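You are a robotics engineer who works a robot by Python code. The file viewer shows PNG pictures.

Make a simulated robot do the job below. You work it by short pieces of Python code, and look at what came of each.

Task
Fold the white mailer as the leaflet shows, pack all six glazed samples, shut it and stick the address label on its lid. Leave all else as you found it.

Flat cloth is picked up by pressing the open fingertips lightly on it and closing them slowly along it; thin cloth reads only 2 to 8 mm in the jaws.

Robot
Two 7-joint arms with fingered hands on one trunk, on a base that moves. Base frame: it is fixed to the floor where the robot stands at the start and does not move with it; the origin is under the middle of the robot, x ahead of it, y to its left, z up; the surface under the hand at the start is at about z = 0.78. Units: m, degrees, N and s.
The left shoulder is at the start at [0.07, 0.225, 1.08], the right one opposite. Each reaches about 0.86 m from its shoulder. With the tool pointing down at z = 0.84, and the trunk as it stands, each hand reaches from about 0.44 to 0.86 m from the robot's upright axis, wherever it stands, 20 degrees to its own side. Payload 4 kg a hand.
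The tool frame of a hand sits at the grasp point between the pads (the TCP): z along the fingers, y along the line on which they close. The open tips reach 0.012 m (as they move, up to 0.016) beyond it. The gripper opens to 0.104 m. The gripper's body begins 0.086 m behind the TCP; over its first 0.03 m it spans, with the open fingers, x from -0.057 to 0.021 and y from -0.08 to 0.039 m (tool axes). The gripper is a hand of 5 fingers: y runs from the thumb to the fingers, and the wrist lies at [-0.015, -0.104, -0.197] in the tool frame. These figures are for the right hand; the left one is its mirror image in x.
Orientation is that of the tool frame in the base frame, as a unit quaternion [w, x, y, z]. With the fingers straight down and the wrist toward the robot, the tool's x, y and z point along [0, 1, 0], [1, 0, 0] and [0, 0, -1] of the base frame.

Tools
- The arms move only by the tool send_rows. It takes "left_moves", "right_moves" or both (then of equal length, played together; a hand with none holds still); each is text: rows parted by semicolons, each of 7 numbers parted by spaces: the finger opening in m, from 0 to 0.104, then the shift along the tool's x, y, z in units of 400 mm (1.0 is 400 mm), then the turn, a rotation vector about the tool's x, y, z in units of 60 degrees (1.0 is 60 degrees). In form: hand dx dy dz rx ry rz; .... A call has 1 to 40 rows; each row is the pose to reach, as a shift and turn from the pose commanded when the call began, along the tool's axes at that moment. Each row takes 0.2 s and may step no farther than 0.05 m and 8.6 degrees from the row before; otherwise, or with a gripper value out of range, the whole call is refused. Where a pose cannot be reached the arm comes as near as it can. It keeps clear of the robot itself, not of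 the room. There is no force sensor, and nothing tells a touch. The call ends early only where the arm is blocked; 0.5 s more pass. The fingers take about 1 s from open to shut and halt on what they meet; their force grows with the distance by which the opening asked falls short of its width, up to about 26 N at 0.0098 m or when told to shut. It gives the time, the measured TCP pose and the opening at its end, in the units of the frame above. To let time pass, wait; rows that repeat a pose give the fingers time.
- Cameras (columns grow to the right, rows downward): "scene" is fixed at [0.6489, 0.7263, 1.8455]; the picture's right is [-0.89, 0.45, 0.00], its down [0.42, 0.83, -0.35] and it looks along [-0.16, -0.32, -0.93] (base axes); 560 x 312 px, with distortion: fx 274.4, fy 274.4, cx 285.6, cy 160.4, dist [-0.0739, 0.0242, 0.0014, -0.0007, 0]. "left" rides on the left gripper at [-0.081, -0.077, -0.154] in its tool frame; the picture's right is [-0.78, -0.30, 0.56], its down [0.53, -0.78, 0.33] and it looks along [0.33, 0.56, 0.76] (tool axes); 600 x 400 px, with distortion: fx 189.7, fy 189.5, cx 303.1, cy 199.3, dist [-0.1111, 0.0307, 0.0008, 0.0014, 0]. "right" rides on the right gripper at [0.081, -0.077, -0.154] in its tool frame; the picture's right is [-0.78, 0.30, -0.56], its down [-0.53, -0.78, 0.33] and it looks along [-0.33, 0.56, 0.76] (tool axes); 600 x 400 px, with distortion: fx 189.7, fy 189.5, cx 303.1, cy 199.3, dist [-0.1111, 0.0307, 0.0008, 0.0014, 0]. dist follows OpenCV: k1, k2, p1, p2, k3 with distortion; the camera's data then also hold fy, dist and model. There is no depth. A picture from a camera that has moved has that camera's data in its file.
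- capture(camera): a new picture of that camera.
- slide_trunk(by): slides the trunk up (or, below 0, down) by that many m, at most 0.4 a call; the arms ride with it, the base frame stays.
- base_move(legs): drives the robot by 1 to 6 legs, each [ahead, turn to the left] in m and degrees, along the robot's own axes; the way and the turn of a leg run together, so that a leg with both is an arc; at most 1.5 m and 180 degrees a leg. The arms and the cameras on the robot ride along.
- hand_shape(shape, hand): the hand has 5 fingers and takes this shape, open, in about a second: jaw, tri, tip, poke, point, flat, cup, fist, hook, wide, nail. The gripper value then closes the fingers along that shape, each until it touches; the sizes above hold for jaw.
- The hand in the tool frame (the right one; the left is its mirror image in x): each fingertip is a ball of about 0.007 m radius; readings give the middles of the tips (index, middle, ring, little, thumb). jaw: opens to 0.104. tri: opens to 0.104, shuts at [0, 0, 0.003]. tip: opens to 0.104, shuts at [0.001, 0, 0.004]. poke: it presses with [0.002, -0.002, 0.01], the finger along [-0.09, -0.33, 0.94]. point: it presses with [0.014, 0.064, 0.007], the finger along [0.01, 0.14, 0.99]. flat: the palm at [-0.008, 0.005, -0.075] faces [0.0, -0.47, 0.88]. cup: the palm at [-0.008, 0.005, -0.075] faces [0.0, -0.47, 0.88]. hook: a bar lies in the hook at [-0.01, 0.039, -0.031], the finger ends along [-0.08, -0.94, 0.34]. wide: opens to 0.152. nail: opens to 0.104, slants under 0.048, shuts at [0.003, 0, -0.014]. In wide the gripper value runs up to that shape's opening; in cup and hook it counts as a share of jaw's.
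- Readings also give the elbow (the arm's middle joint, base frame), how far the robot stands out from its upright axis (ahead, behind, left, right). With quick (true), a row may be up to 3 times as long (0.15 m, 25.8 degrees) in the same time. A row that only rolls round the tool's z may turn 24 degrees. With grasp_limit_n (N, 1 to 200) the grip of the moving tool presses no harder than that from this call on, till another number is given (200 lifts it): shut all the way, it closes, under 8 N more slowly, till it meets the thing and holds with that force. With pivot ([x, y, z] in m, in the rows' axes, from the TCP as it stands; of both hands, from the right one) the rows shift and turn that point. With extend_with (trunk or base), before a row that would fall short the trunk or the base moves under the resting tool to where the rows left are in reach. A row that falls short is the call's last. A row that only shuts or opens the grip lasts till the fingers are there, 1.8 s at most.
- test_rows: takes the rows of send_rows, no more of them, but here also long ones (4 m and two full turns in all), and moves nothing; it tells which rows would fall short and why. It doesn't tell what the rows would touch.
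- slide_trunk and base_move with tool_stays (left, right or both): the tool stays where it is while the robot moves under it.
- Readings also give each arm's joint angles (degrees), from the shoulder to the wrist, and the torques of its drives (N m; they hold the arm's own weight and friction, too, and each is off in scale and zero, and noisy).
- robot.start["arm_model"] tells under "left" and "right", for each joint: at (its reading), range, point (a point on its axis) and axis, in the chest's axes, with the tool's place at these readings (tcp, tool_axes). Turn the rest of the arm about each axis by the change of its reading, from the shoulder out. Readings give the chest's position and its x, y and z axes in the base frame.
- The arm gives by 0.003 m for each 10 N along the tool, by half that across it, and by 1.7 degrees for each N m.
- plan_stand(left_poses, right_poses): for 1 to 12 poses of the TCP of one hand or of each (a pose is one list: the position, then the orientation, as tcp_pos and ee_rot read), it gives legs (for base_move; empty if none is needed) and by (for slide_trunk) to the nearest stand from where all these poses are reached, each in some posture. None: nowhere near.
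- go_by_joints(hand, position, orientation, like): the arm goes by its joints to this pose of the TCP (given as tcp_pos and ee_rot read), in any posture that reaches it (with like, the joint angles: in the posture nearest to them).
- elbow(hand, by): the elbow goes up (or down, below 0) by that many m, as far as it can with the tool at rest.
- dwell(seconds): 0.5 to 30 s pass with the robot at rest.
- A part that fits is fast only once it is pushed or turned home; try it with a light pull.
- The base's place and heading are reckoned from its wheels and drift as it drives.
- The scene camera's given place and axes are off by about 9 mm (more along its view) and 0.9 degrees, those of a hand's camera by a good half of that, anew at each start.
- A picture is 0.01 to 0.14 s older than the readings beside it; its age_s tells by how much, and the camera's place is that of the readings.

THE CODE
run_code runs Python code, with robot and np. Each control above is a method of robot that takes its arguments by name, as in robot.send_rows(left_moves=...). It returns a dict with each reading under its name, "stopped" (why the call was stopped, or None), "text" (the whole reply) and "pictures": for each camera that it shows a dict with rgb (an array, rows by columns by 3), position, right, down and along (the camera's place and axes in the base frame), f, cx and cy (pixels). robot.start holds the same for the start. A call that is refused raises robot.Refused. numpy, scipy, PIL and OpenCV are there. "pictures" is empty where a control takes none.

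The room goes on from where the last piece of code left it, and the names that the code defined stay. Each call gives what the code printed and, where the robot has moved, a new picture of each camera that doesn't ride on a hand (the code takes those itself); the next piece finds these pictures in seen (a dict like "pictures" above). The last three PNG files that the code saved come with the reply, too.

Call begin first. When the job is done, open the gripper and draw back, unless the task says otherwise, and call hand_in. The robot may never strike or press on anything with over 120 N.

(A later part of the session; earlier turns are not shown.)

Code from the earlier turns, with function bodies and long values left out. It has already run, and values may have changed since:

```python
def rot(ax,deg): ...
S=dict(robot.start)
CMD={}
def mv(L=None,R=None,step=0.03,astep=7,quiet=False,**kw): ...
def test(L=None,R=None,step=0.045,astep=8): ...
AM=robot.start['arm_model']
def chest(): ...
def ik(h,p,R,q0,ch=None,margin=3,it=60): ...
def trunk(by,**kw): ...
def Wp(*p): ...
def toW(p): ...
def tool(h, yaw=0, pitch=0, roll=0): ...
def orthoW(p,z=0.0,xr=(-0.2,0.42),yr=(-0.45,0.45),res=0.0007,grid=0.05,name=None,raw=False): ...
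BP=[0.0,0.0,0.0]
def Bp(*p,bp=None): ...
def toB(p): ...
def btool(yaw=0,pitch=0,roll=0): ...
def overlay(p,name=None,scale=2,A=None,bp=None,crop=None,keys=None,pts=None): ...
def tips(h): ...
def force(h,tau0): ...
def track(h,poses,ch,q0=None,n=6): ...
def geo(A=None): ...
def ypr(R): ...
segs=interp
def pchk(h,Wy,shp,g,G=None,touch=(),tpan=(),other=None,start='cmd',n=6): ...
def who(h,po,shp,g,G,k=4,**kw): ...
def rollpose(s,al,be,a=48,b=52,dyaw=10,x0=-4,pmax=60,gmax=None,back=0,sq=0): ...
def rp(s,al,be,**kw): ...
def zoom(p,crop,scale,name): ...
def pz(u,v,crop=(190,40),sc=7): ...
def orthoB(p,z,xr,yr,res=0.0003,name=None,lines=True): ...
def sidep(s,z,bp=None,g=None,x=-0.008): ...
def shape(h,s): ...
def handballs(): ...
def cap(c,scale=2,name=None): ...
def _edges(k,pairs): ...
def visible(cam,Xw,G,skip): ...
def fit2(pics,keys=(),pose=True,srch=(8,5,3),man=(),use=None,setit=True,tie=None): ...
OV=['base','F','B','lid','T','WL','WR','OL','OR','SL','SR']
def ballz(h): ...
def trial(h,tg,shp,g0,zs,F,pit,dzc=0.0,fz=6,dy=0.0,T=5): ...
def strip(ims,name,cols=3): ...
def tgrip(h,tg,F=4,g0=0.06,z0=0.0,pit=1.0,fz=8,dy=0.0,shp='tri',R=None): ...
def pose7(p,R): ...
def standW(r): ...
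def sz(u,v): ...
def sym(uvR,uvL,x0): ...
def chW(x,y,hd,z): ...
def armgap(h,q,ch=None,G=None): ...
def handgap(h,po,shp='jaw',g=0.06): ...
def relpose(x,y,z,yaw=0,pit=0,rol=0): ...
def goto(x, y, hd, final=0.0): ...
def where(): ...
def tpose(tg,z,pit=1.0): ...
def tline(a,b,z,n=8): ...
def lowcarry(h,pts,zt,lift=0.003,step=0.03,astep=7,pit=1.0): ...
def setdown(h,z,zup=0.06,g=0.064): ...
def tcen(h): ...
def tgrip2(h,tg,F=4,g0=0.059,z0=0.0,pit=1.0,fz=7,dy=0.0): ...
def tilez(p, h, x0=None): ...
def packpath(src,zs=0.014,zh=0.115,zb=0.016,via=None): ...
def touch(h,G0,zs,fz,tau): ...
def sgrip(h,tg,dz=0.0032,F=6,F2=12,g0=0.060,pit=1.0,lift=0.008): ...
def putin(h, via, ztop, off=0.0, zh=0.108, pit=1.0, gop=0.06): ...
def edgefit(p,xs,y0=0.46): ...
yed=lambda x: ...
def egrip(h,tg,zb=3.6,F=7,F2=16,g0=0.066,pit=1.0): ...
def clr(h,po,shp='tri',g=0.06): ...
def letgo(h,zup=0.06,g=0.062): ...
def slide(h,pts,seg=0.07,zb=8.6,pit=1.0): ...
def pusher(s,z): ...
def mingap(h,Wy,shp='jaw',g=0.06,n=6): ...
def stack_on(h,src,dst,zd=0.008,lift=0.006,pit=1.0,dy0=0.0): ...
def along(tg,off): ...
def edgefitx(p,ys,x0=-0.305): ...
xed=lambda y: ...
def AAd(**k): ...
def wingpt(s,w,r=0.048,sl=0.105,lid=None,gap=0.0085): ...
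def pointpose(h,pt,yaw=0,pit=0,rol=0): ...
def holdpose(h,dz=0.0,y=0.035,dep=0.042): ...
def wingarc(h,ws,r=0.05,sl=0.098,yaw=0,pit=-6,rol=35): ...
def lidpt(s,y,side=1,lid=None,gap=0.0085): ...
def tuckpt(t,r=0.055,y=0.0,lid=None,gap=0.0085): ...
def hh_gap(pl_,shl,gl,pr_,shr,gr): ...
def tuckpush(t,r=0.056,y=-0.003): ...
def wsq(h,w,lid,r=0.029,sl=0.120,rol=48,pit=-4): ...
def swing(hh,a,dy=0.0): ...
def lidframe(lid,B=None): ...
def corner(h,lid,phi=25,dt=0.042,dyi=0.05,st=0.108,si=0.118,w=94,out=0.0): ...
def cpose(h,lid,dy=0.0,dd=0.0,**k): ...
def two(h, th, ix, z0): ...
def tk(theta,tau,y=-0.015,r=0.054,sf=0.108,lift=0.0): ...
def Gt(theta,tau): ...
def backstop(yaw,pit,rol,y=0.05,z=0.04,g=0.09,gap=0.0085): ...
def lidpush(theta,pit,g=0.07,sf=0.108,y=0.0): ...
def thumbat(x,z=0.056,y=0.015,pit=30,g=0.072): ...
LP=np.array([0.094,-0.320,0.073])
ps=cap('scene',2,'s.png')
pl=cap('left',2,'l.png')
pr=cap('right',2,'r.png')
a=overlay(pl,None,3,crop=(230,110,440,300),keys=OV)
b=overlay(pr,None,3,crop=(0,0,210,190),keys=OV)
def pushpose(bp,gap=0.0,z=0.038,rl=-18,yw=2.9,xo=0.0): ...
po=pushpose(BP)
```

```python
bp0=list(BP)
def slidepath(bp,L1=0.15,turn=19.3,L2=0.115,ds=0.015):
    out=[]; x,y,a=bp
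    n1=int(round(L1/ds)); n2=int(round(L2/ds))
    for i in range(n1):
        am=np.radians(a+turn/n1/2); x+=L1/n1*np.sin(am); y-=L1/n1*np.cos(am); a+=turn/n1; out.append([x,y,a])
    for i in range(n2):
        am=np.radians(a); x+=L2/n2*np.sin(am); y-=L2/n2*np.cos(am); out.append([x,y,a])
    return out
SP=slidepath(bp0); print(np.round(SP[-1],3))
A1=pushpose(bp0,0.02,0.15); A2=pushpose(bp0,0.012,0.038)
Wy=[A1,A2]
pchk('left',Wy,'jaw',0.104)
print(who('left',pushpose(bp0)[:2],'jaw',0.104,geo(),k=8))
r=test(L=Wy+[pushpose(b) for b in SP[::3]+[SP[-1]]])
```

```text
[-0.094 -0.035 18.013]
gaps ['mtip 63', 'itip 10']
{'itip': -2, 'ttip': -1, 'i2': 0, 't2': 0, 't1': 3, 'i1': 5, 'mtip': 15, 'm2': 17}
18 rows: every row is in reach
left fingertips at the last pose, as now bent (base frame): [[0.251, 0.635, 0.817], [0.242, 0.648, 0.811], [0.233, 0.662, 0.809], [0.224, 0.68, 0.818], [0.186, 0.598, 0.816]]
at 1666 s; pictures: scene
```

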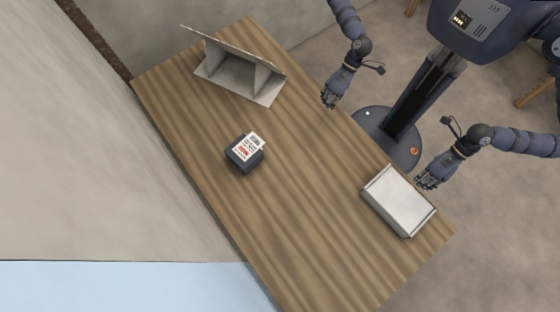

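```python
import functools
pp=functools.partial(pushpose,rl=-24,z=0.036)
Wy=[pp(bp0,0.02,z=0.15),pp(bp0,0.010)]
r=test(L=Wy+[pp(b) for b in SP[::3]+[SP[-1]]])
if 'every row' in r['text']:
    mv(L=Wy,step=0.025)
    tauL=np.array(S['left_joint torques'])
    print(tips('left').round(1))
    pl=cap('left',2,'l.png')
```

```text
18 rows: every row is in reach
left fingertips at the last pose, as now bent (base frame): [[0.251, 0.635, 0.815], [0.242, 0.648, 0.808], [0.234, 0.661, 0.804], [0.224, 0.679, 0.811], [0.186, 0.598, 0.814]]
left p [0.1406 0.881  0.8139] err mm [-0.4 -1.6 -3.2] deg 0.2 gap 0.1018 q [17.9, 49.1, -39.3, 65.7, 95.9, -28.4, -17.8] elb [-0.245, 0.8695, 1.1391]
[[ 58.9 136.7  34.2]
 [ 57.9 151.5  25.7]
 [ 57.6 167.9  22.6]
 [ 49.1 188.5  32.1]
 [-59.6 136.6  31.7]]
at 1669 s; pictures: scene, l.png
```

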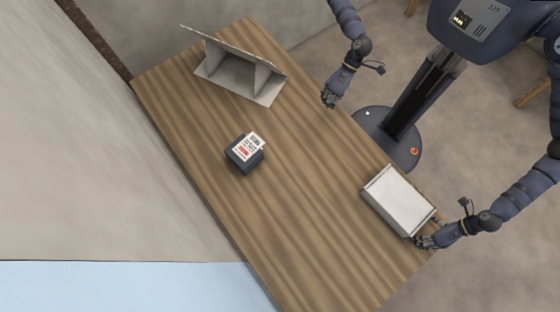

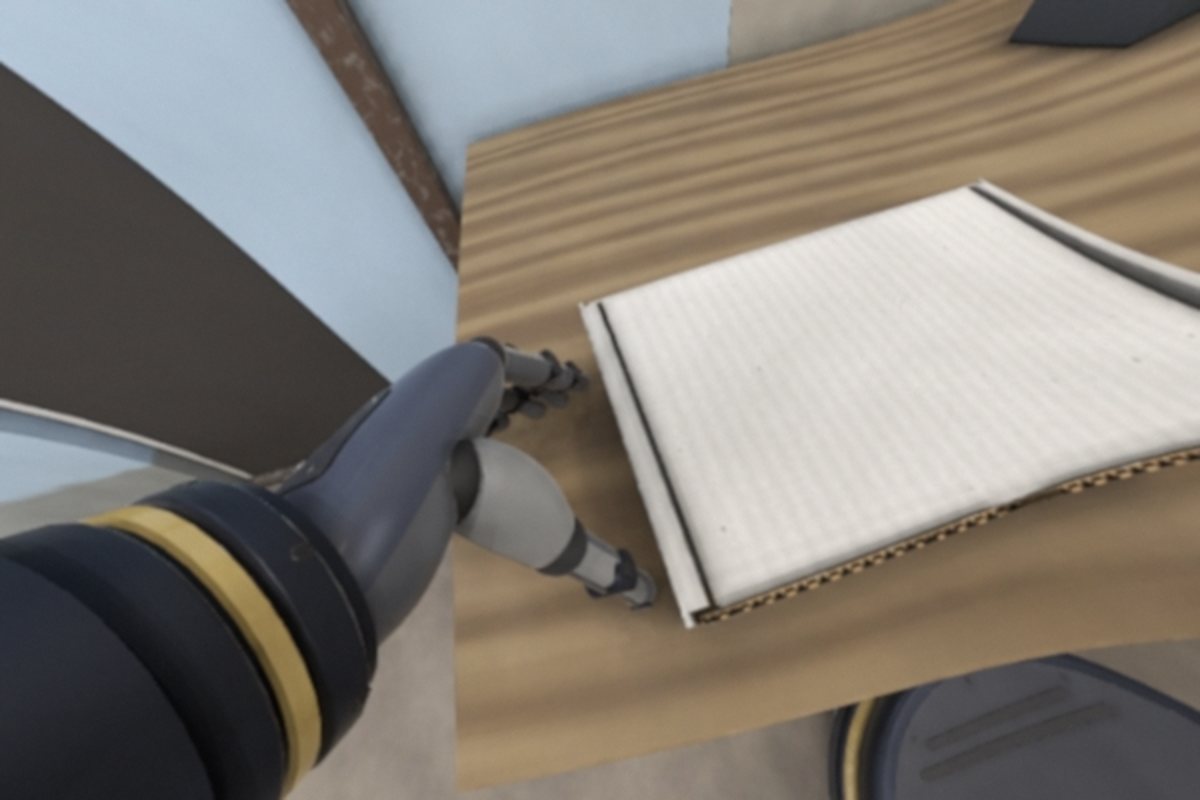

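```python
pp=functools.partial(pushpose,rl=-24,z=0.039)
mv(L=[pp(bp0,0.0)],step=0.004,quiet=True); print(force('left',tauL).round(1))
mv(L=[pp(b) for b in SP[:5]],step=0.006,astep=1.5); print(force('left',tauL).round(1))
BP[:]=SP[4]
pl=cap('left',2,None); pr=cap('right',2,None)
fit2([pl,pr],(),srch=(10,6,3),use=['F','lid','OL','OR','SL','SR','B'],setit=True)
print(np.round(SP[4],4)); print(tips('left').round(1))
overlay(pl,'l.png',2,keys=OV)
```

```text
[-0.5  0.7 -0.4]
left p [0.1415 0.7958 0.8194] err mm [-2.   1.1 -0.7] deg 0.5 gap 0.0913 q [7.6, 46.0, -35.2, 85.8, 42.8, -26.3, 38.8] elb [-0.2784, 0.851, 1.1143]
[-1.6  4.7  1.7]
fit2 [-142.1  149.     8.5] {} n 130 med px 0.57
[-0.1463  0.1477  8.3633]
[[ 54.1 128.9  39.9]
 [ 53.3 143.7  31.5]
 [ 53.1 160.1  28.4]
 [ 47.1 181.2  37.9]
 [-61.7 128.7  37.8]]
at 1675 s; pictures: scene, left.png, right.png, l.png
```

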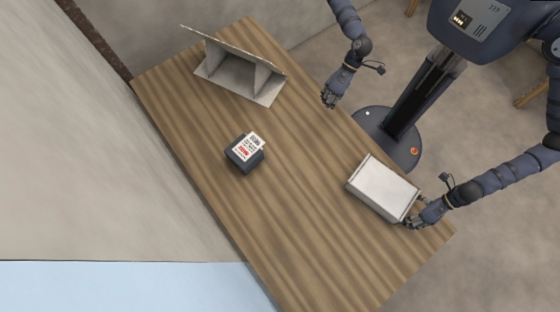

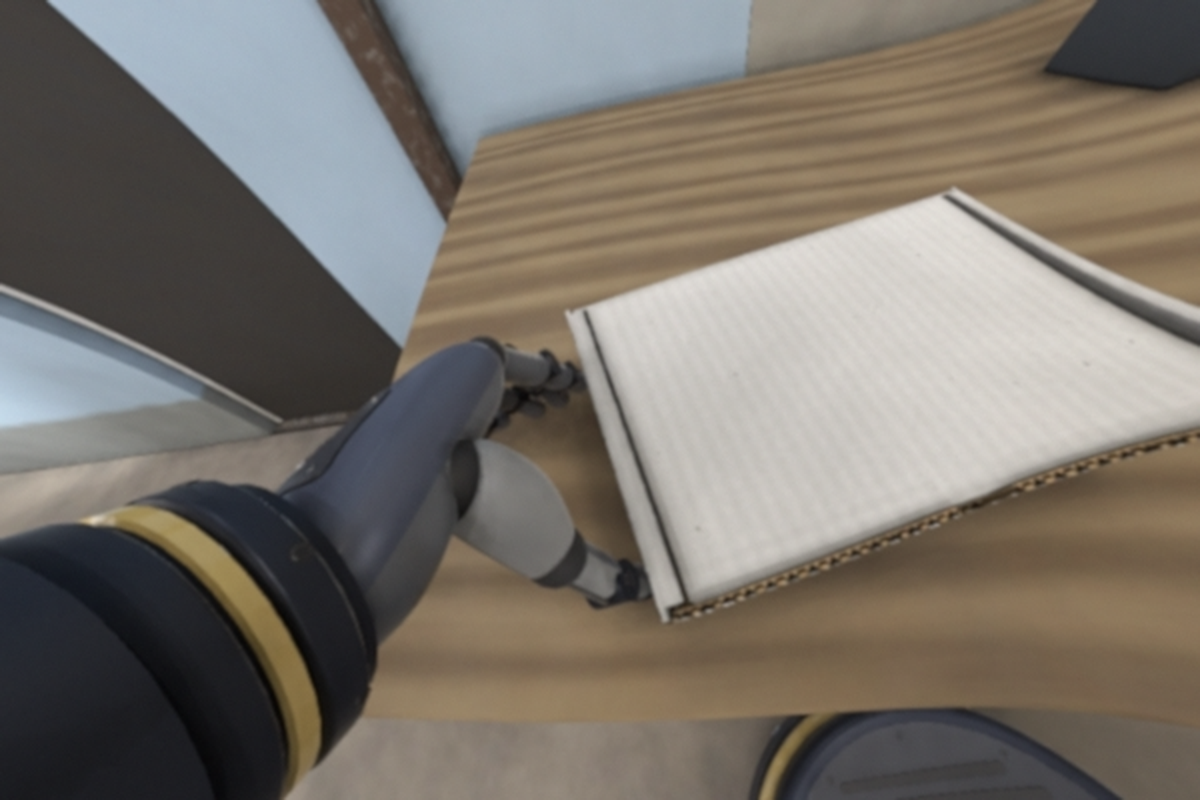

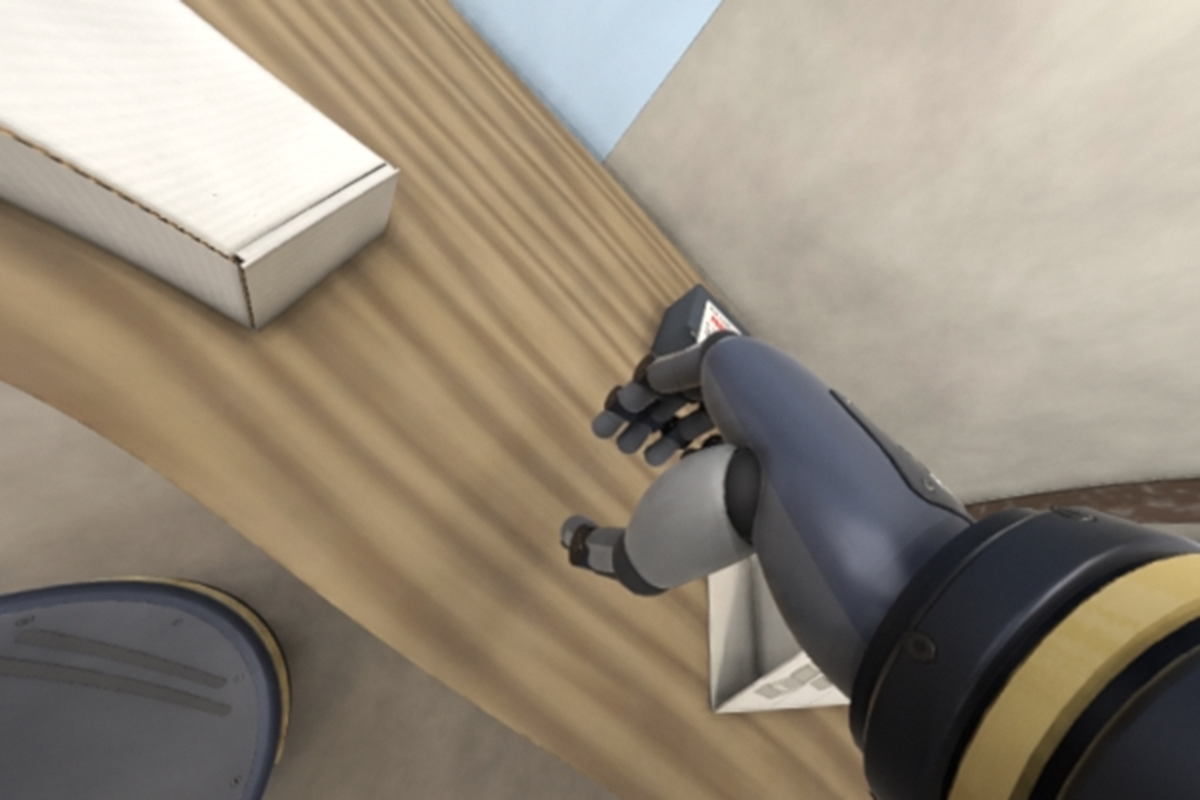

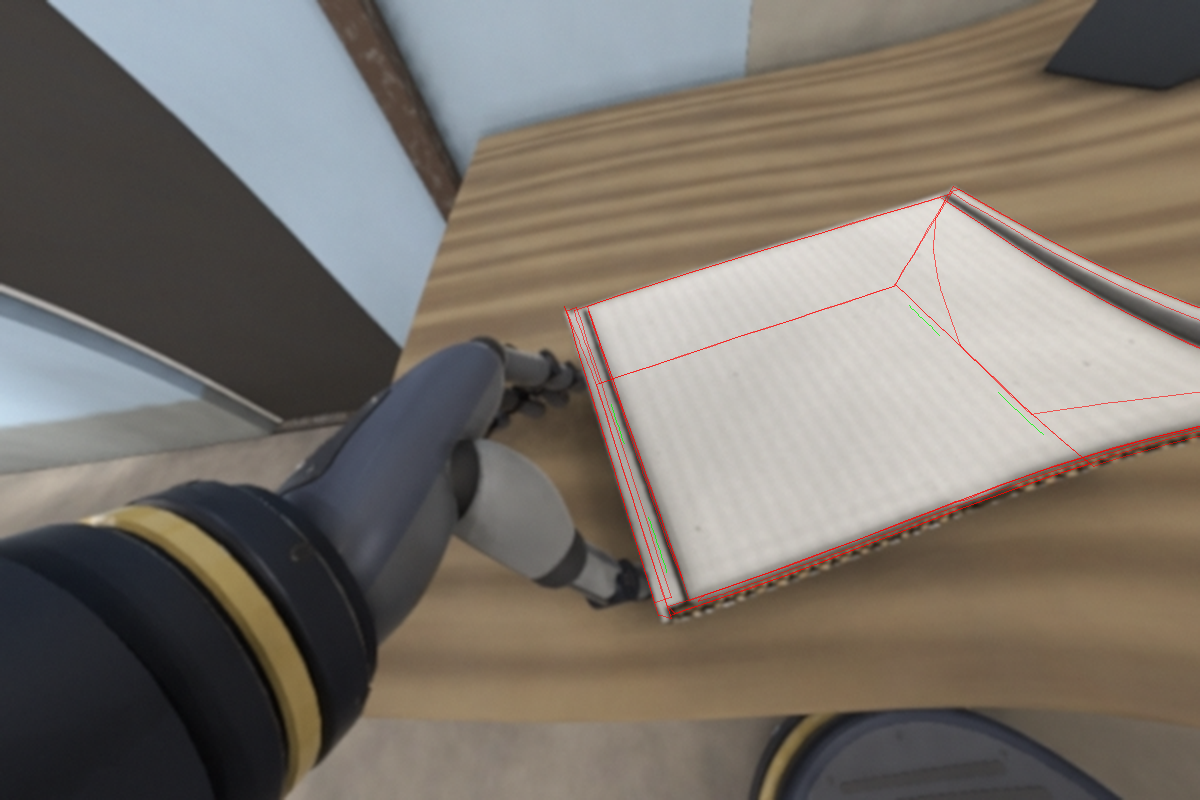

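```python
mv(L=[pp(b,xo=0.002) for b in SP[5:11]],step=0.006,astep=1.5); print(force('left',tauL).round(1))
BP[:]=SP[10]; BP[0]+=0.005
pl=cap('left',2,'l.png'); pr=cap('right',2,'r.png')
fit2([pl,pr],(),srch=(10,6,3),use=['F','lid','OL','OR','SL','SR','B'],setit=True)
print(np.round(SP[10],4)); print(tips('left').round(1))
strip([overlay(pl,None,1.2,keys=OV),overlay(pr,None,1.2,keys=OV)],'l.png')
```

```text
left p [0.1648 0.7086 0.8198] err mm [-1.4  2.1 -0.3] deg 0.3 gap 0.09 q [0.2, 26.4, -24.5, 93.7, 10.6, -41.4, 56.0] elb [-0.2757, 0.7558, 1.0513]
[-1.9  8.3  2.5]
fit2 [-118.9   62.    18.6] {} n 112 med px 0.31
[-0.1247  0.0611 18.0133]
[[ 48.5 129.5  38. ]
 [ 56.2 145.8  31.7]
 [ 56.1 162.3  28.6]
 [ 51.4 183.3  39.3]
 [-58.3 131.   39.6]]
at 1682 s; pictures: scene, r.png, l.png
```

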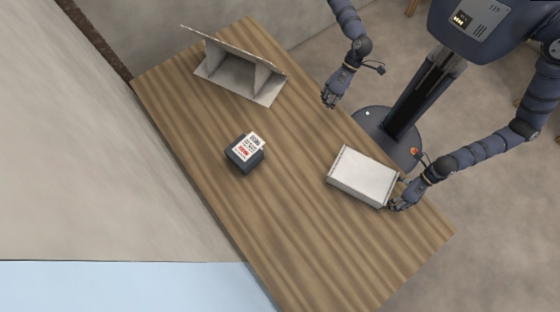

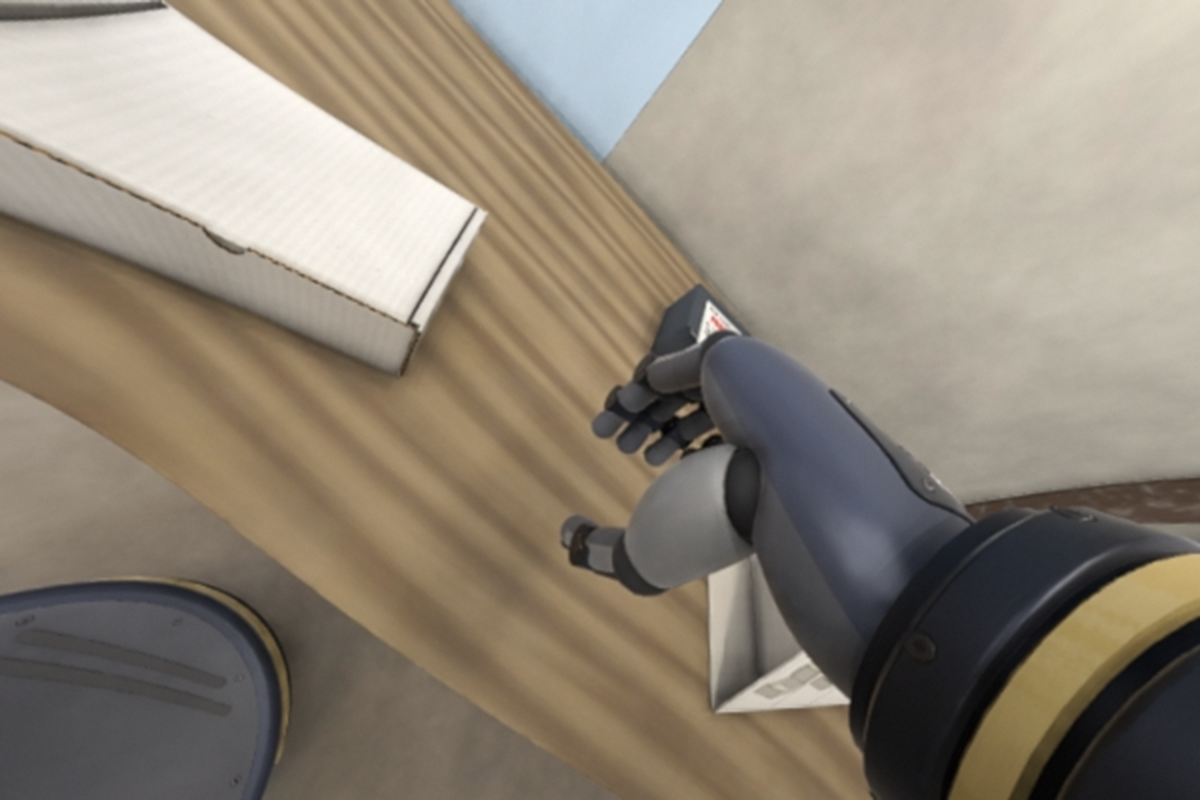

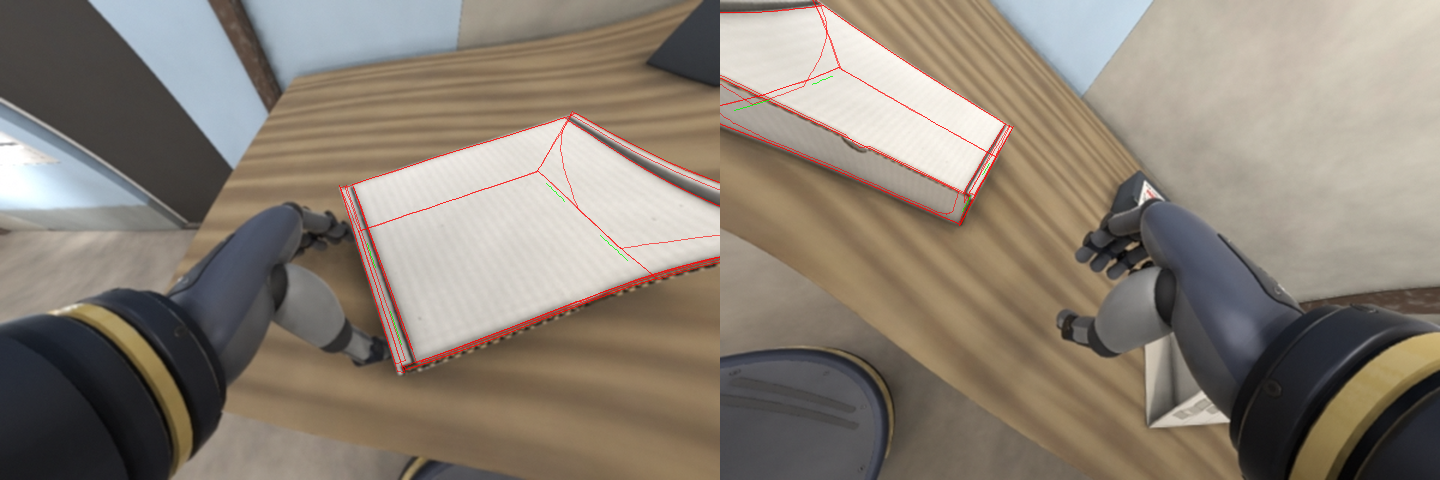

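```python
print(AM['left']['range'],AM['right']['range'])
Wy=[pp(b,xo=0.002) for b in SP[11:]]
r=test(L=Wy+[pp(SP[-1],0.015,xo=0.002),pp(SP[-1],0.03,z=0.16,xo=0.002)])
if 'every row' in r['text']:
    mv(L=Wy,step=0.006,astep=1.5); print(force('left',tauL).round(1))
    mv(L=[pp(SP[-1],0.015,xo=0.002),pp(SP[-1],0.03,z=0.16,xo=0.002)],step=0.015)
    BP[:]=SP[-1]; BP[0]+=0.005
    pl=cap('left',2,'l.png'); pr=cap('right',2,'r.png')
    fit2([pl,pr],(),srch=(10,6,3),use=['F','lid','OL','OR','SL','SR','B'],setit=True)
    strip([overlay(pl,None,1.2,keys=OV),overlay(pr,None,1.2,keys=OV)],'l.png')
```

```text
[[-66.0, 170.0], [-23.0, 147.0], [-147.0, 147.0], [2.0, 144.0], [-164.0, 164.0], [-115.0, 115.0], [-172.0, 172.0]] [[-66.0, 170.0], [-23.0, 147.0], [-147.0, 147.0], [2.0, 144.0], [-164.0, 164.0], [-115.0, 115.0], [-172.0, 172.0]]
11 rows: every row is in reach
left fingertips at the last pose, as now bent (base frame): [[0.255, 0.674, 0.94], [0.247, 0.687, 0.932], [0.238, 0.701, 0.929], [0.223, 0.717, 0.939], [0.157, 0.614, 0.94]]
left p [0.2179 0.6216 0.8202] err mm [-0.5  1.2  0.1] deg 0.4 gap 0.0905 q [5.9, 12.5, -28.3, 87.5, -1.8, -46.0, 59.2] elb [-0.226, 0.6897, 1.034]
[ 1.2  9.3 -2.4]
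left p [0.2027 0.6466 0.9399] err mm [-0.1  0.5 -1.2] deg 0.2 gap 0.1029 q [7.5, 20.4, -25.6, 110.0, 7.2, -66.3, 58.0] elb [-0.2297, 0.7334, 1.0432]
fit2 [-92.9 -33.6  18.8] {} n 156 med px 0.54
at 1691 s; pictures: scene, r.png, l.png
```

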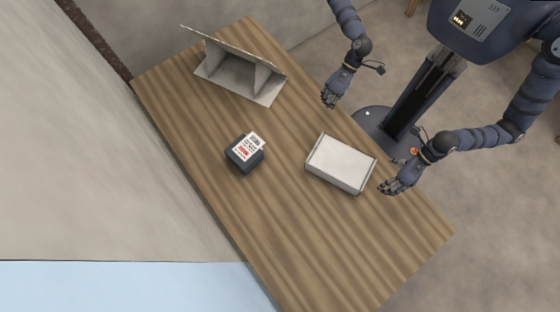

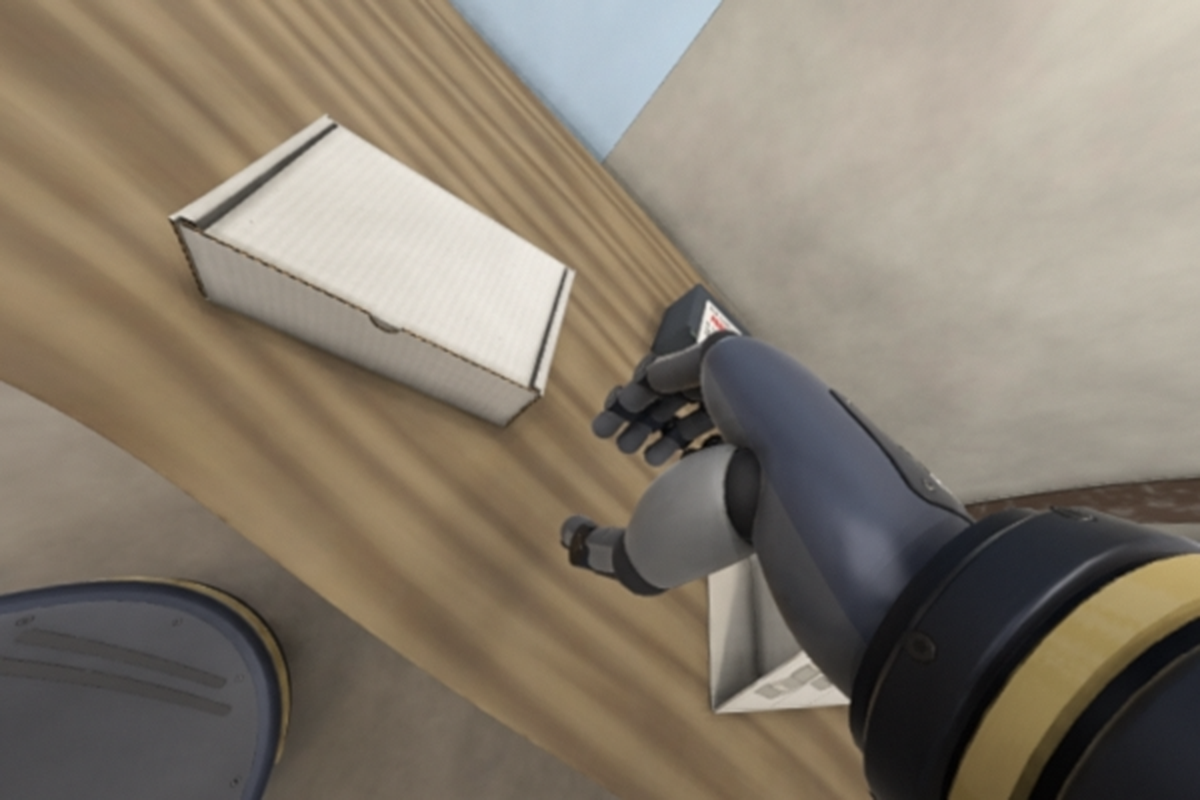

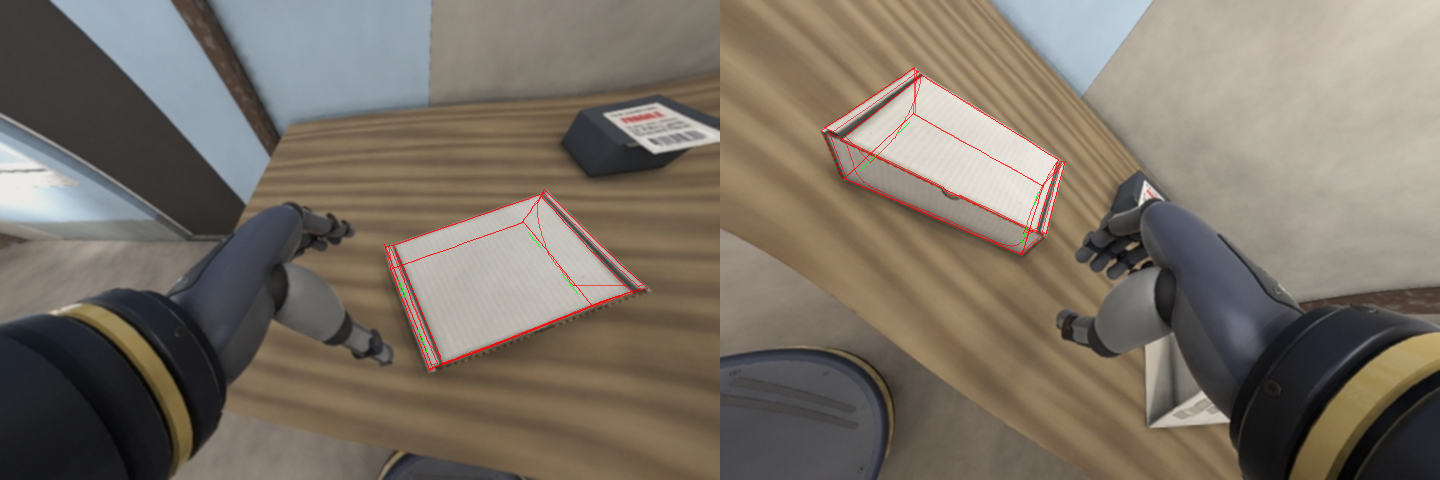

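```python
where(); print(S['right_joint angles'], ypr(CMD['right'][1]), ypr(CMD['left'][1]))
X,Y,H=S['robot x, y, heading']; cp,cR=chest(); print(toW(cp))
def lp(dx=0,dz=0,pit=58,yaw=5,dy=0,rol=0,P=None):
    P=np.array(LP if P is None else P); return (Wp(P+rot([0,0,1],5)@np.array([dx,dy,dz])),tool(None,yaw,pit,rol))
print(LP)
for cz in (0.40,0.44,0.48,0.52):
    ch=(cp+[0,0,cz-toW(cp)[2]],cR)
    seq=[CMD['right'][:2],lp(-0.15,0.06,30),lp(-0.06,0.0,58),lp(0,0,58),lp(-0.10,0.06,58)]
    poses=[seq[0]]+[p for s in segs(seq[1:],6,seq[0]) for p in s]
    sc,Q=track('right',poses,ch,np.array(S['right_joint angles']))
    print(cz,sc)
    for i in (0,6,12,18,24):
        if i<len(Q): print('  ',Q[i].round(0),armgap('right',Q[i],ch),clr('right',poses[i]))
```

```text
stand W [-0.656 -0.029] 3.2 chest z 0.57 L [-0.142  0.12   0.161] R [-0.213 -0.209  0.172]
[28.3, 58.8, -66.5, 127.7, 8.1, -64.7, 70.7] [-9.8593  4.9938 -0.2361] [  2.1133   0.     -24.    ]
[-0.6527 -0.0332  0.5704]
[ 0.094 -0.32   0.073]
0.4 (0, np.float64(3.0))
   [ 50.  63. -56. 141.  40. -84.  64.] {'leaf': 225, 'box': 300, 'low': 252, 'elb': [-0.42, -0.53, 0.3]} (547, 264, 208)
0.44 (25, np.float64(3.127358290612449))
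   [ 42.  63. -58. 141.  30. -80.  66.] {'leaf': 240, 'box': 305, 'low': 275, 'elb': [-0.43, -0.53, 0.32]} (547, 264, 208)
   [ 29.  69. -53. 111.  -4. -36.  80.] {'leaf': 101, 'box': 233, 'low': 202, 'elb': [-0.48, -0.55, 0.33]} (399, 121, 70)
   [  15.   37.  -30.   75. -106.  -24.  148.] {'leaf': 69, 'box': 145, 'low': 39, 'elb': [-0.47, -0.44, 0.18]} (321, 32, 85)
   [  28.   33.  -39.   60. -112.  -25.  158.] {'leaf': 62, 'box': 130, 'low': 39, 'elb': [-0.41, -0.41, 0.2]} (261, -2, 101)
   [  3.  35. -12.  95. -83. -12. 117.] {'leaf': 76, 'box': 175, 'low': 99, 'elb': [-0.53, -0.44, 0.17]} (361, 102, 83)
0.48 (25, np.float64(4.155768420135047))
   [ 37.  62. -61. 138.  22. -75.  67.] {'leaf': 249, 'box': 305, 'low': 301, 'elb': [-0.44, -0.53, 0.35]} (547, 264, 208)
   [ 25.  65. -53. 107. -13. -34.  85.] {'leaf': 101, 'box': 233, 'low': 202, 'elb': [-0.48, -0.54, 0.35]} (399, 121, 70)
   [  19.   36.  -39.   66. -111.  -31.  157.] {'leaf': 69, 'box': 145, 'low': 39, 'elb': [-0.46, -0.43, 0.22]} (321, 32, 85)
   [  32.   30.  -46.   49. -118.  -32.  168.] {'leaf': 65, 'box': 130, 'low': 39, 'elb': [-0.4, -0.4, 0.24]} (261, -2, 101)
   [  6.  39. -23.  88. -97. -22. 137.] {'leaf': 76, 'box': 175, 'low': 99, 'elb': [-0.51, -0.45, 0.22]} (361, 102, 83)
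0.52 (17, np.float64(3.0))
   [ 33.  61. -64. 134.  16. -70.  68.] {'leaf': 256, 'box': 305, 'low': 309, 'elb': [-0.45, -0.53, 0.38]} (547, 264, 208)
   [ 22.  61. -53. 101. -21. -31.  90.] {'leaf': 101, 'box': 233, 'low': 202, 'elb': [-0.48, -0.53, 0.37]} (399, 121, 70)
   [  23.   33.  -46.   55. -116.  -38.  166.] {'leaf': 70, 'box': 145, 'low': 39, 'elb': [-0.44, -0.41, 0.26]} (321, 32, 85)
at 1691 s; pictures: none, as the robot has not moved
```

```python
def land(th,L=0.102,up=0.0,xf=0.056,y=-0.019,zl=0.0775):
    t=np.radians(th); return (Bp(xf-L*np.cos(t),y,zl+up+L*np.sin(t)),btool(0,90-th,0))
for cz in (0.42,0.44,0.46):
    ch=(cp+[0,0,cz-toW(cp)[2]],cR)
    seq=[lp(-0.15,0.06,30),lp(-0.06,0.0,58),lp(0,0,58),lp(-0.03,0.02,58),lp(-0.12,0.09,58),land(32,up=0.03),land(32),land(22),land(14)]
    q0=ik('right',*CMD['right'][:2],np.array([42,63,-58,138,30,-80,66.]),ch)[0]
    poses=[p for s in segs(seq,6,CMD['right'][:2]) for p in s]
    sc,Q=track('right',poses,ch,q0)
    print(cz,sc)
    for i in range(5,len(poses),6):
        if i<len(Q): print('  ',Q[i].round(0),armgap('right',Q[i],ch),clr('right',poses[i]),who('right',poses[i],'jaw',0.0,geo(),k=2))
```

```text
0.42 (54, np.float64(5.222077498598878))
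   [ 31.  71. -53. 114.  -0. -38.  78.] {'leaf': 101, 'box': 233, 'low': 202, 'elb': [-0.48, -0.56, 0.32]} (399, 121, 70) {'palm': 50, 'l0': 59}
   [ 15.  38. -29.  80. -99. -22. 141.] {'leaf': 68, 'box': 145, 'low': 39, 'elb': [-0.48, -0.44, 0.17]} (321, 32, 85) {'wrist': 49, 'ttip': 59}
   [  28.   34.  -37.   65. -106.  -22.  151.] {'leaf': 61, 'box': 130, 'low': 39, 'elb': [-0.42, -0.42, 0.18]} (261, -2, 101) {'wrist': 49, 'ttip': 59}
   [ 19.  36. -28.  76. -98. -18. 138.] {'leaf': 64, 'box': 138, 'low': 59, 'elb': [-0.45, -0.43, 0.17]} (291, 28, 85) {'cam': 64, 'wrist': 65}
   [  2.  48. -19. 106. -59. -23. 104.] {'leaf': 88, 'box': 197, 'low': 129, 'elb': [-0.53, -0.49, 0.2]} (380, 131, 72) {'palm': 52, 'l0': 53}
   [ 10.  29. -46. 118. -55. -38.  77.] {'leaf': 247, 'box': 154, 'low': 82, 'elb': [-0.5, -0.4, 0.13]} (479, 257, 323) {'ttip': 71, 't2': 72}
   [  7.  28. -45. 114. -63. -35.  84.] {'leaf': 255, 'box': 141, 'low': 75, 'elb': [-0.51, -0.39, 0.13]} (479, 244, 321) {'ttip': 41, 't2': 42}
   [  4.  27. -46. 105. -97. -36. 115.] {'leaf': 260, 'box': 135, 'low': 43, 'elb': [-0.53, -0.39, 0.12]} (492, 246, 321) {'t1': 21, 't2': 24}
   [   7.   27.  -53.   97. -113.  -48.  131.] {'leaf': 249, 'box': 133, 'low': -1, 'elb': [-0.51, -0.39, 0.12]} (501, 247, 321) {'t1': 3, 't2': 8}
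0.44 (54, np.float64(6.501802818800627))
   [ 29.  69. -53. 111.  -4. -36.  80.] {'leaf': 101, 'box': 233, 'low': 202, 'elb': [-0.48, -0.55, 0.33]} (399, 121, 70) {'palm': 50, 'l0': 59}
   [  15.   37.  -30.   75. -106.  -23.  148.] {'leaf': 69, 'box': 145, 'low': 39, 'elb': [-0.47, -0.44, 0.18]} (321, 32, 85) {'wrist': 49, 'ttip': 59}
   [  28.   33.  -39.   60. -112.  -25.  158.] {'leaf': 62, 'box': 130, 'low': 39, 'elb': [-0.41, -0.41, 0.2]} (261, -2, 101) {'wrist': 49, 'ttip': 59}
   [  20.   35.  -30.   73. -106.  -20.  147.] {'leaf': 64, 'box': 138, 'low': 59, 'elb': [-0.45, -0.43, 0.19]} (291, 28, 85) {'cam': 64, 'wrist': 65}
   [ -0.  42. -14. 103. -65. -18. 104.] {'leaf': 88, 'box': 197, 'low': 129, 'elb': [-0.54, -0.47, 0.19]} (380, 131, 72) {'palm': 52, 'l0': 53}
   [  5.  26. -42. 115. -60. -33.  79.] {'leaf': 268, 'box': 154, 'low': 90, 'elb': [-0.52, -0.38, 0.14]} (479, 257, 323) {'ttip': 71, 't2': 72}
   [  3.  24. -41. 110. -70. -29.  87.] {'leaf': 274, 'box': 141, 'low': 84, 'elb': [-0.53, -0.37, 0.13]} (479, 244, 321) {'ttip': 41, 't2': 42}
   [   3.   25.  -45.  102. -104.  -36.  121.] {'leaf': 269, 'box': 135, 'low': 43, 'elb': [-0.54, -0.38, 0.14]} (492, 246, 321) {'t1': 21, 't2': 24}
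   [   6.   25.  -52.   92. -117.  -48.  135.] {'leaf': 258, 'box': 133, 'low': -1, 'elb': [-0.52, -0.38, 0.14]} (501, 247, 321) {'t1': 3, 't2': 8}
0.46 (54, np.float64(8.045808853923688))
   [ 27.  67. -53. 109.  -8. -35.  83.] {'leaf': 101, 'box': 233, 'low': 202, 'elb': [-0.48, -0.55, 0.34]} (399, 121, 70) {'palm': 50, 'l0': 59}
   [  17.   37.  -35.   71. -108.  -28.  152.] {'leaf': 68, 'box': 145, 'low': 39, 'elb': [-0.46, -0.44, 0.21]} (321, 32, 85) {'wrist': 49, 'ttip': 59}
   [  30.   32.  -43.   55. -115.  -29.  163.] {'leaf': 63, 'box': 130, 'low': 39, 'elb': [-0.4, -0.41, 0.22]} (261, -2, 101) {'wrist': 49, 'ttip': 59}
   [  22.   35.  -35.   68. -108.  -24.  152.] {'leaf': 64, 'box': 138, 'low': 59, 'elb': [-0.44, -0.43, 0.21]} (291, 28, 85) {'cam': 64, 'wrist': 65}
   [ -0.  40. -14. 100. -75. -17. 113.] {'leaf': 88, 'box': 197, 'low': 129, 'elb': [-0.54, -0.46, 0.2]} (380, 131, 72) {'palm': 52, 'l0': 53}
   [  3.  24. -41. 112. -66. -30.  83.] {'leaf': 279, 'box': 154, 'low': 105, 'elb': [-0.53, -0.38, 0.15]} (479, 257, 323) {'ttip': 71, 't2': 72}
   [  1.  22. -40. 107. -77. -27.  93.] {'leaf': 282, 'box': 141, 'low': 98, 'elb': [-0.54, -0.37, 0.15]} (479, 244, 321) {'ttip': 41, 't2': 42}
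   [   3.   25.  -47.   98. -108.  -38.  125.] {'leaf': 271, 'box': 135, 'low': 43, 'elb': [-0.53, -0.38, 0.16]} (492, 246, 321) {'t1': 21, 't2': 24}
   [   7.   24.  -53.   88. -120.  -51.  138.] {'leaf': 261, 'box': 133, 'low': -1, 'elb': [-0.51, -0.37, 0.16]} (501, 247, 321) {'t1': 3, 't2': 8}
at 1691 s; pictures: none, as the robot has not moved
```

```python
L1=(Wp(-0.08,0.17,0.19),tool(None,-25,25,0),0.03); R1=lp(-0.15,0.08,30,dy=0.02)+(0.03,)
print([clr('right',p) for s in segs([R1],4,CMD['right'][:2]) for p in s]); pchk('left',[L1],'jaw',0.06); pchk('right',[R1],'jaw',0.04)
r=test(L=[L1],R=[R1])
if 'every row' in r['text']:
    mv(L=[L1],R=[R1],step=0.025)
    pr0=cap('right',2,'r0.png')
    trunk(-0.12,tool_stays='both'); CMD['left'][2]=0.03; CMD['right'][2]=0.03
    where()
    pl=cap('left',2,'l.png'); pr=cap('right',2,'r.png')
```

```text
[(512, 227, 173), (476, 193, 140), (439, 162, 110), (402, 134, 86)]
gaps ['ttip 86']
gaps ['palm 66']
7 rows: every row is in reach
left fingertips at the last pose, as now bent (base frame): [[0.302, 0.693, 0.989], [0.308, 0.709, 0.99], [0.31, 0.725, 0.994], [0.302, 0.743, 1.009], [0.2, 0.72, 0.942]]
right fingertips at the last pose, as now bent (base frame): [[0.406, 0.259, 0.943], [0.412, 0.243, 0.944], [0.416, 0.227, 0.947], [0.416, 0.211, 0.958], [0.362, 0.238, 0.916]]
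left p [0.2513 0.7096 0.9699] err mm [-0.3  0.5 -0.1] deg 0.1 gap 0.0285 q [22.1, 43.5, -41.9, 100.4, 30.1, -28.0, 18.8] elb [-0.2139, 0.8557, 1.1243]
right p [0.3816 0.2462 0.9336] err mm [-3.   2.1  0.6] deg 0.2 gap 0.03 q [20.4, 56.5, -53.9, 98.4, -26.2, -32.7, 91.8] elb [0.0243, -0.0461, 1.1689]
stopped None chest [-0.2593, 0.3817, 1.2306]
left p [0.2515 0.7096 0.9706] err mm [0. 0. 0.] deg 0.0 gap 0.0285 q [31.9, 49.2, -39.2, 113.2, 38.3, -43.7, 22.7] elb [-0.1984, 0.8856, 1.0492]
right p [0.3818 0.2462 0.9336] err mm [0. 0. 0.] deg 0.0 gap 0.03 q [33.0, 68.2, -56.6, 114.7, -3.3, -41.2, 79.9] elb [0.0376, -0.0786, 1.1205]
stand W [-0.656 -0.029] 3.2 chest z 0.451 L [-0.08   0.17   0.191] R [-0.059 -0.31   0.154]
at 1696 s; pictures: scene, r0.png, l.png, r.png
```

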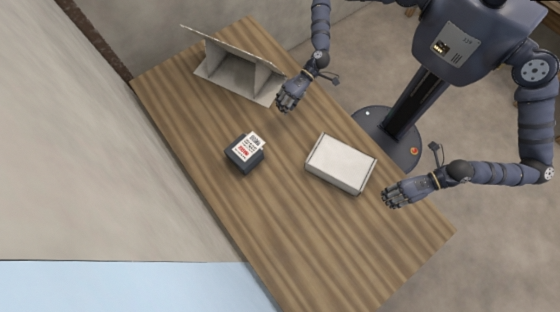

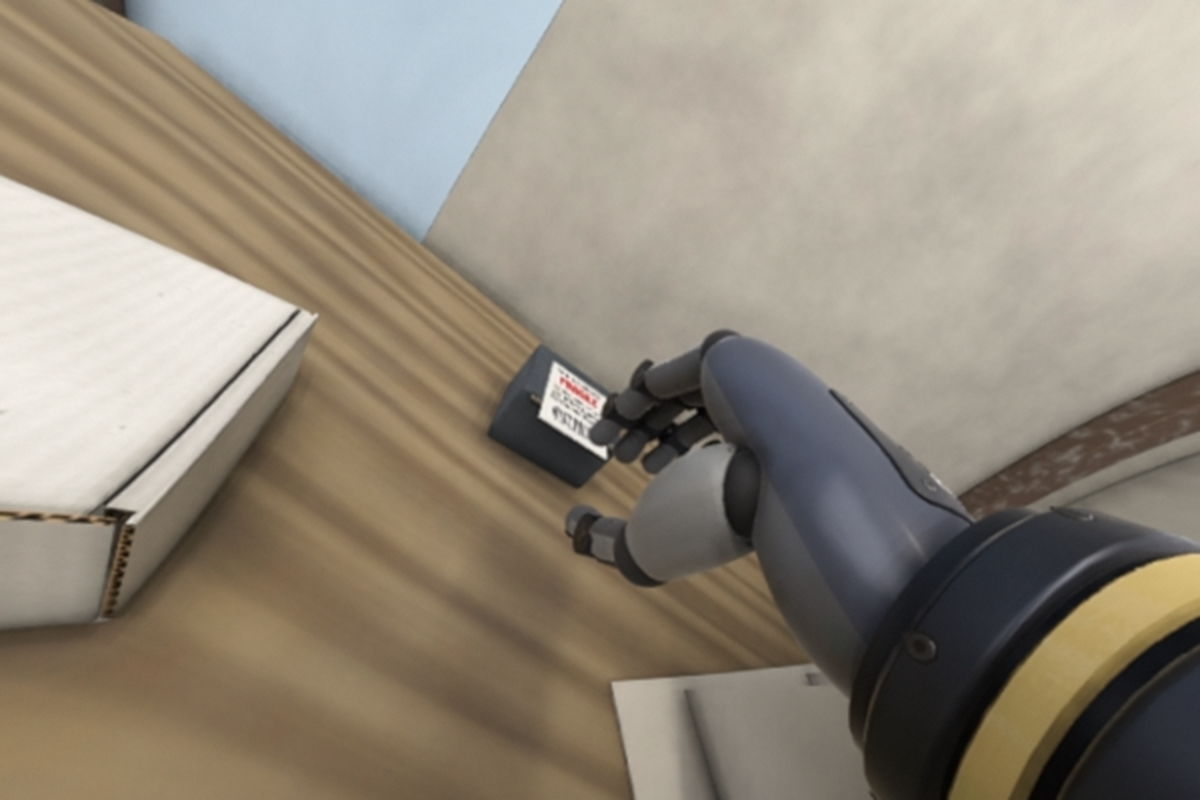

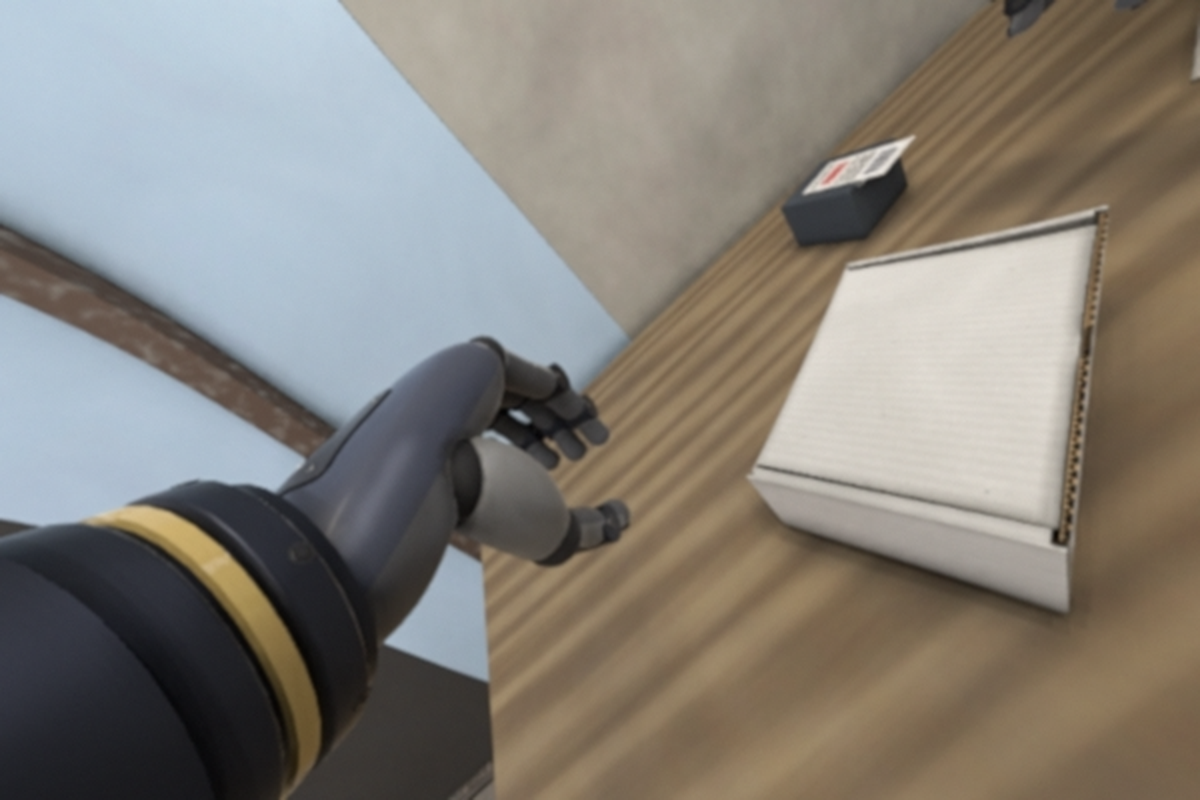

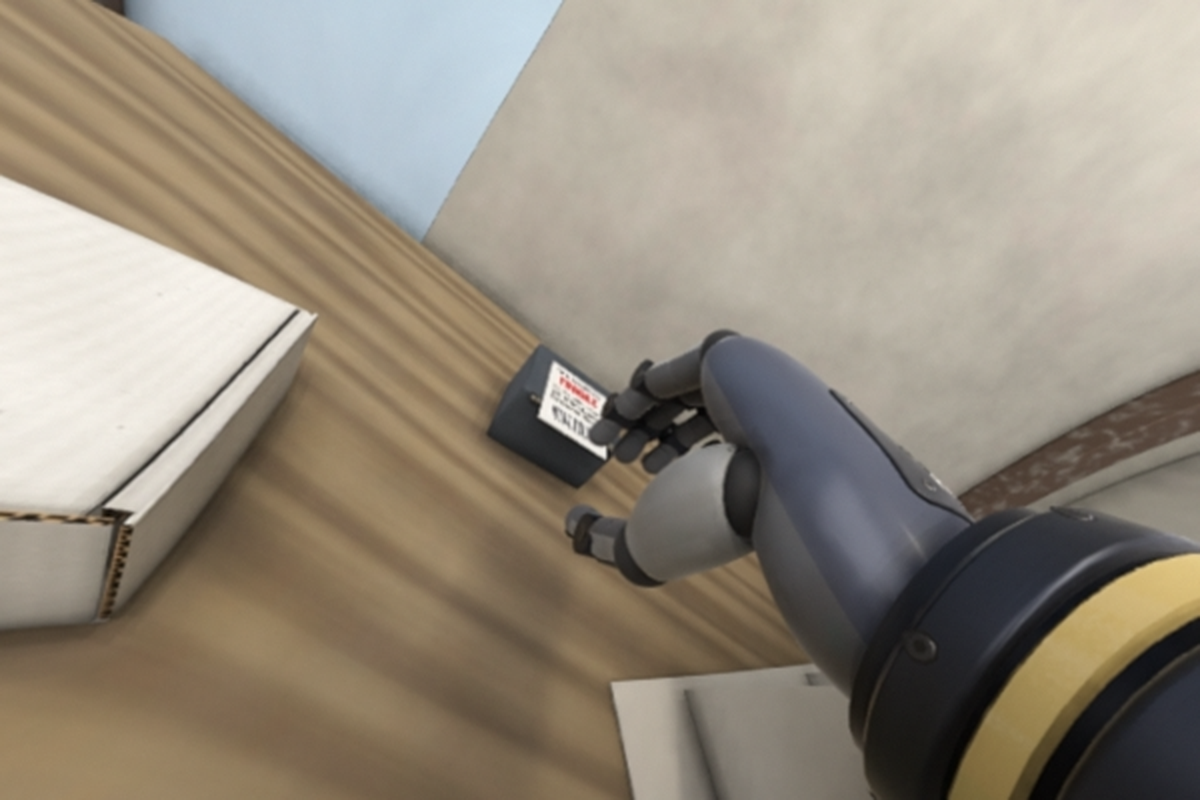

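```python
V1=lp(0.02,0.075,35,dy=-0.035)+(0.03,); V2=lp(-0.05,0.005,56,dy=-0.01)+(0.03,); Vm=lp(-0.05,0.06,45,dy=-0.01)+(0.03,)
Wy=[V1,Vm,V2]
cl=np.array([clr('right',p,g=0.03) for s in segs(Wy,5,CMD['right'][:2]) for p in s]); print(cl.min(0)); pchk('right',Wy,'jaw',0.03)
r=test(R=Wy)
if 'every row' in r['text'] and cl.min()>20:
    mv(R=[V1],step=0.02,astep=4); v1=cap('right',2,'r0.png')
    mv(R=[Vm,V2],step=0.015,astep=3); v2=cap('right',2,'r.png')
    print(armgap('right',S['right_joint angles']))
```

```text
[238  24  32]
gaps ['wrist 12', 'wrist 14', 'wrist 42']
9 rows: every row is in reach
right fingertips at the last pose, as now bent (base frame): [[0.502, 0.258, 0.874], [0.507, 0.242, 0.874], [0.51, 0.226, 0.877], [0.506, 0.209, 0.885], [0.479, 0.244, 0.837]]
right p [0.563  0.2443 0.927 ] err mm [-0.2 -0.8 -1. ] deg 0.3 gap 0.03 q [51.2, 48.6, -61.5, 70.4, 6.3, -17.0, 65.3] elb [0.1198, 0.0111, 1.0924]
right p [0.4886 0.2467 0.8579] err mm [-0.3 -0.2 -0.1] deg 0.6 gap 0.0301 q [11.9, 12.0, 8.8, 72.8, -54.9, 15.1, 65.1] elb [-0.0252, 0.1428, 0.9162]
{'leaf': 64, 'box': 152, 'low': 52, 'elb': [-0.48, -0.32, 0.14]}
at 1701 s; pictures: scene, r0.png, r.png
```

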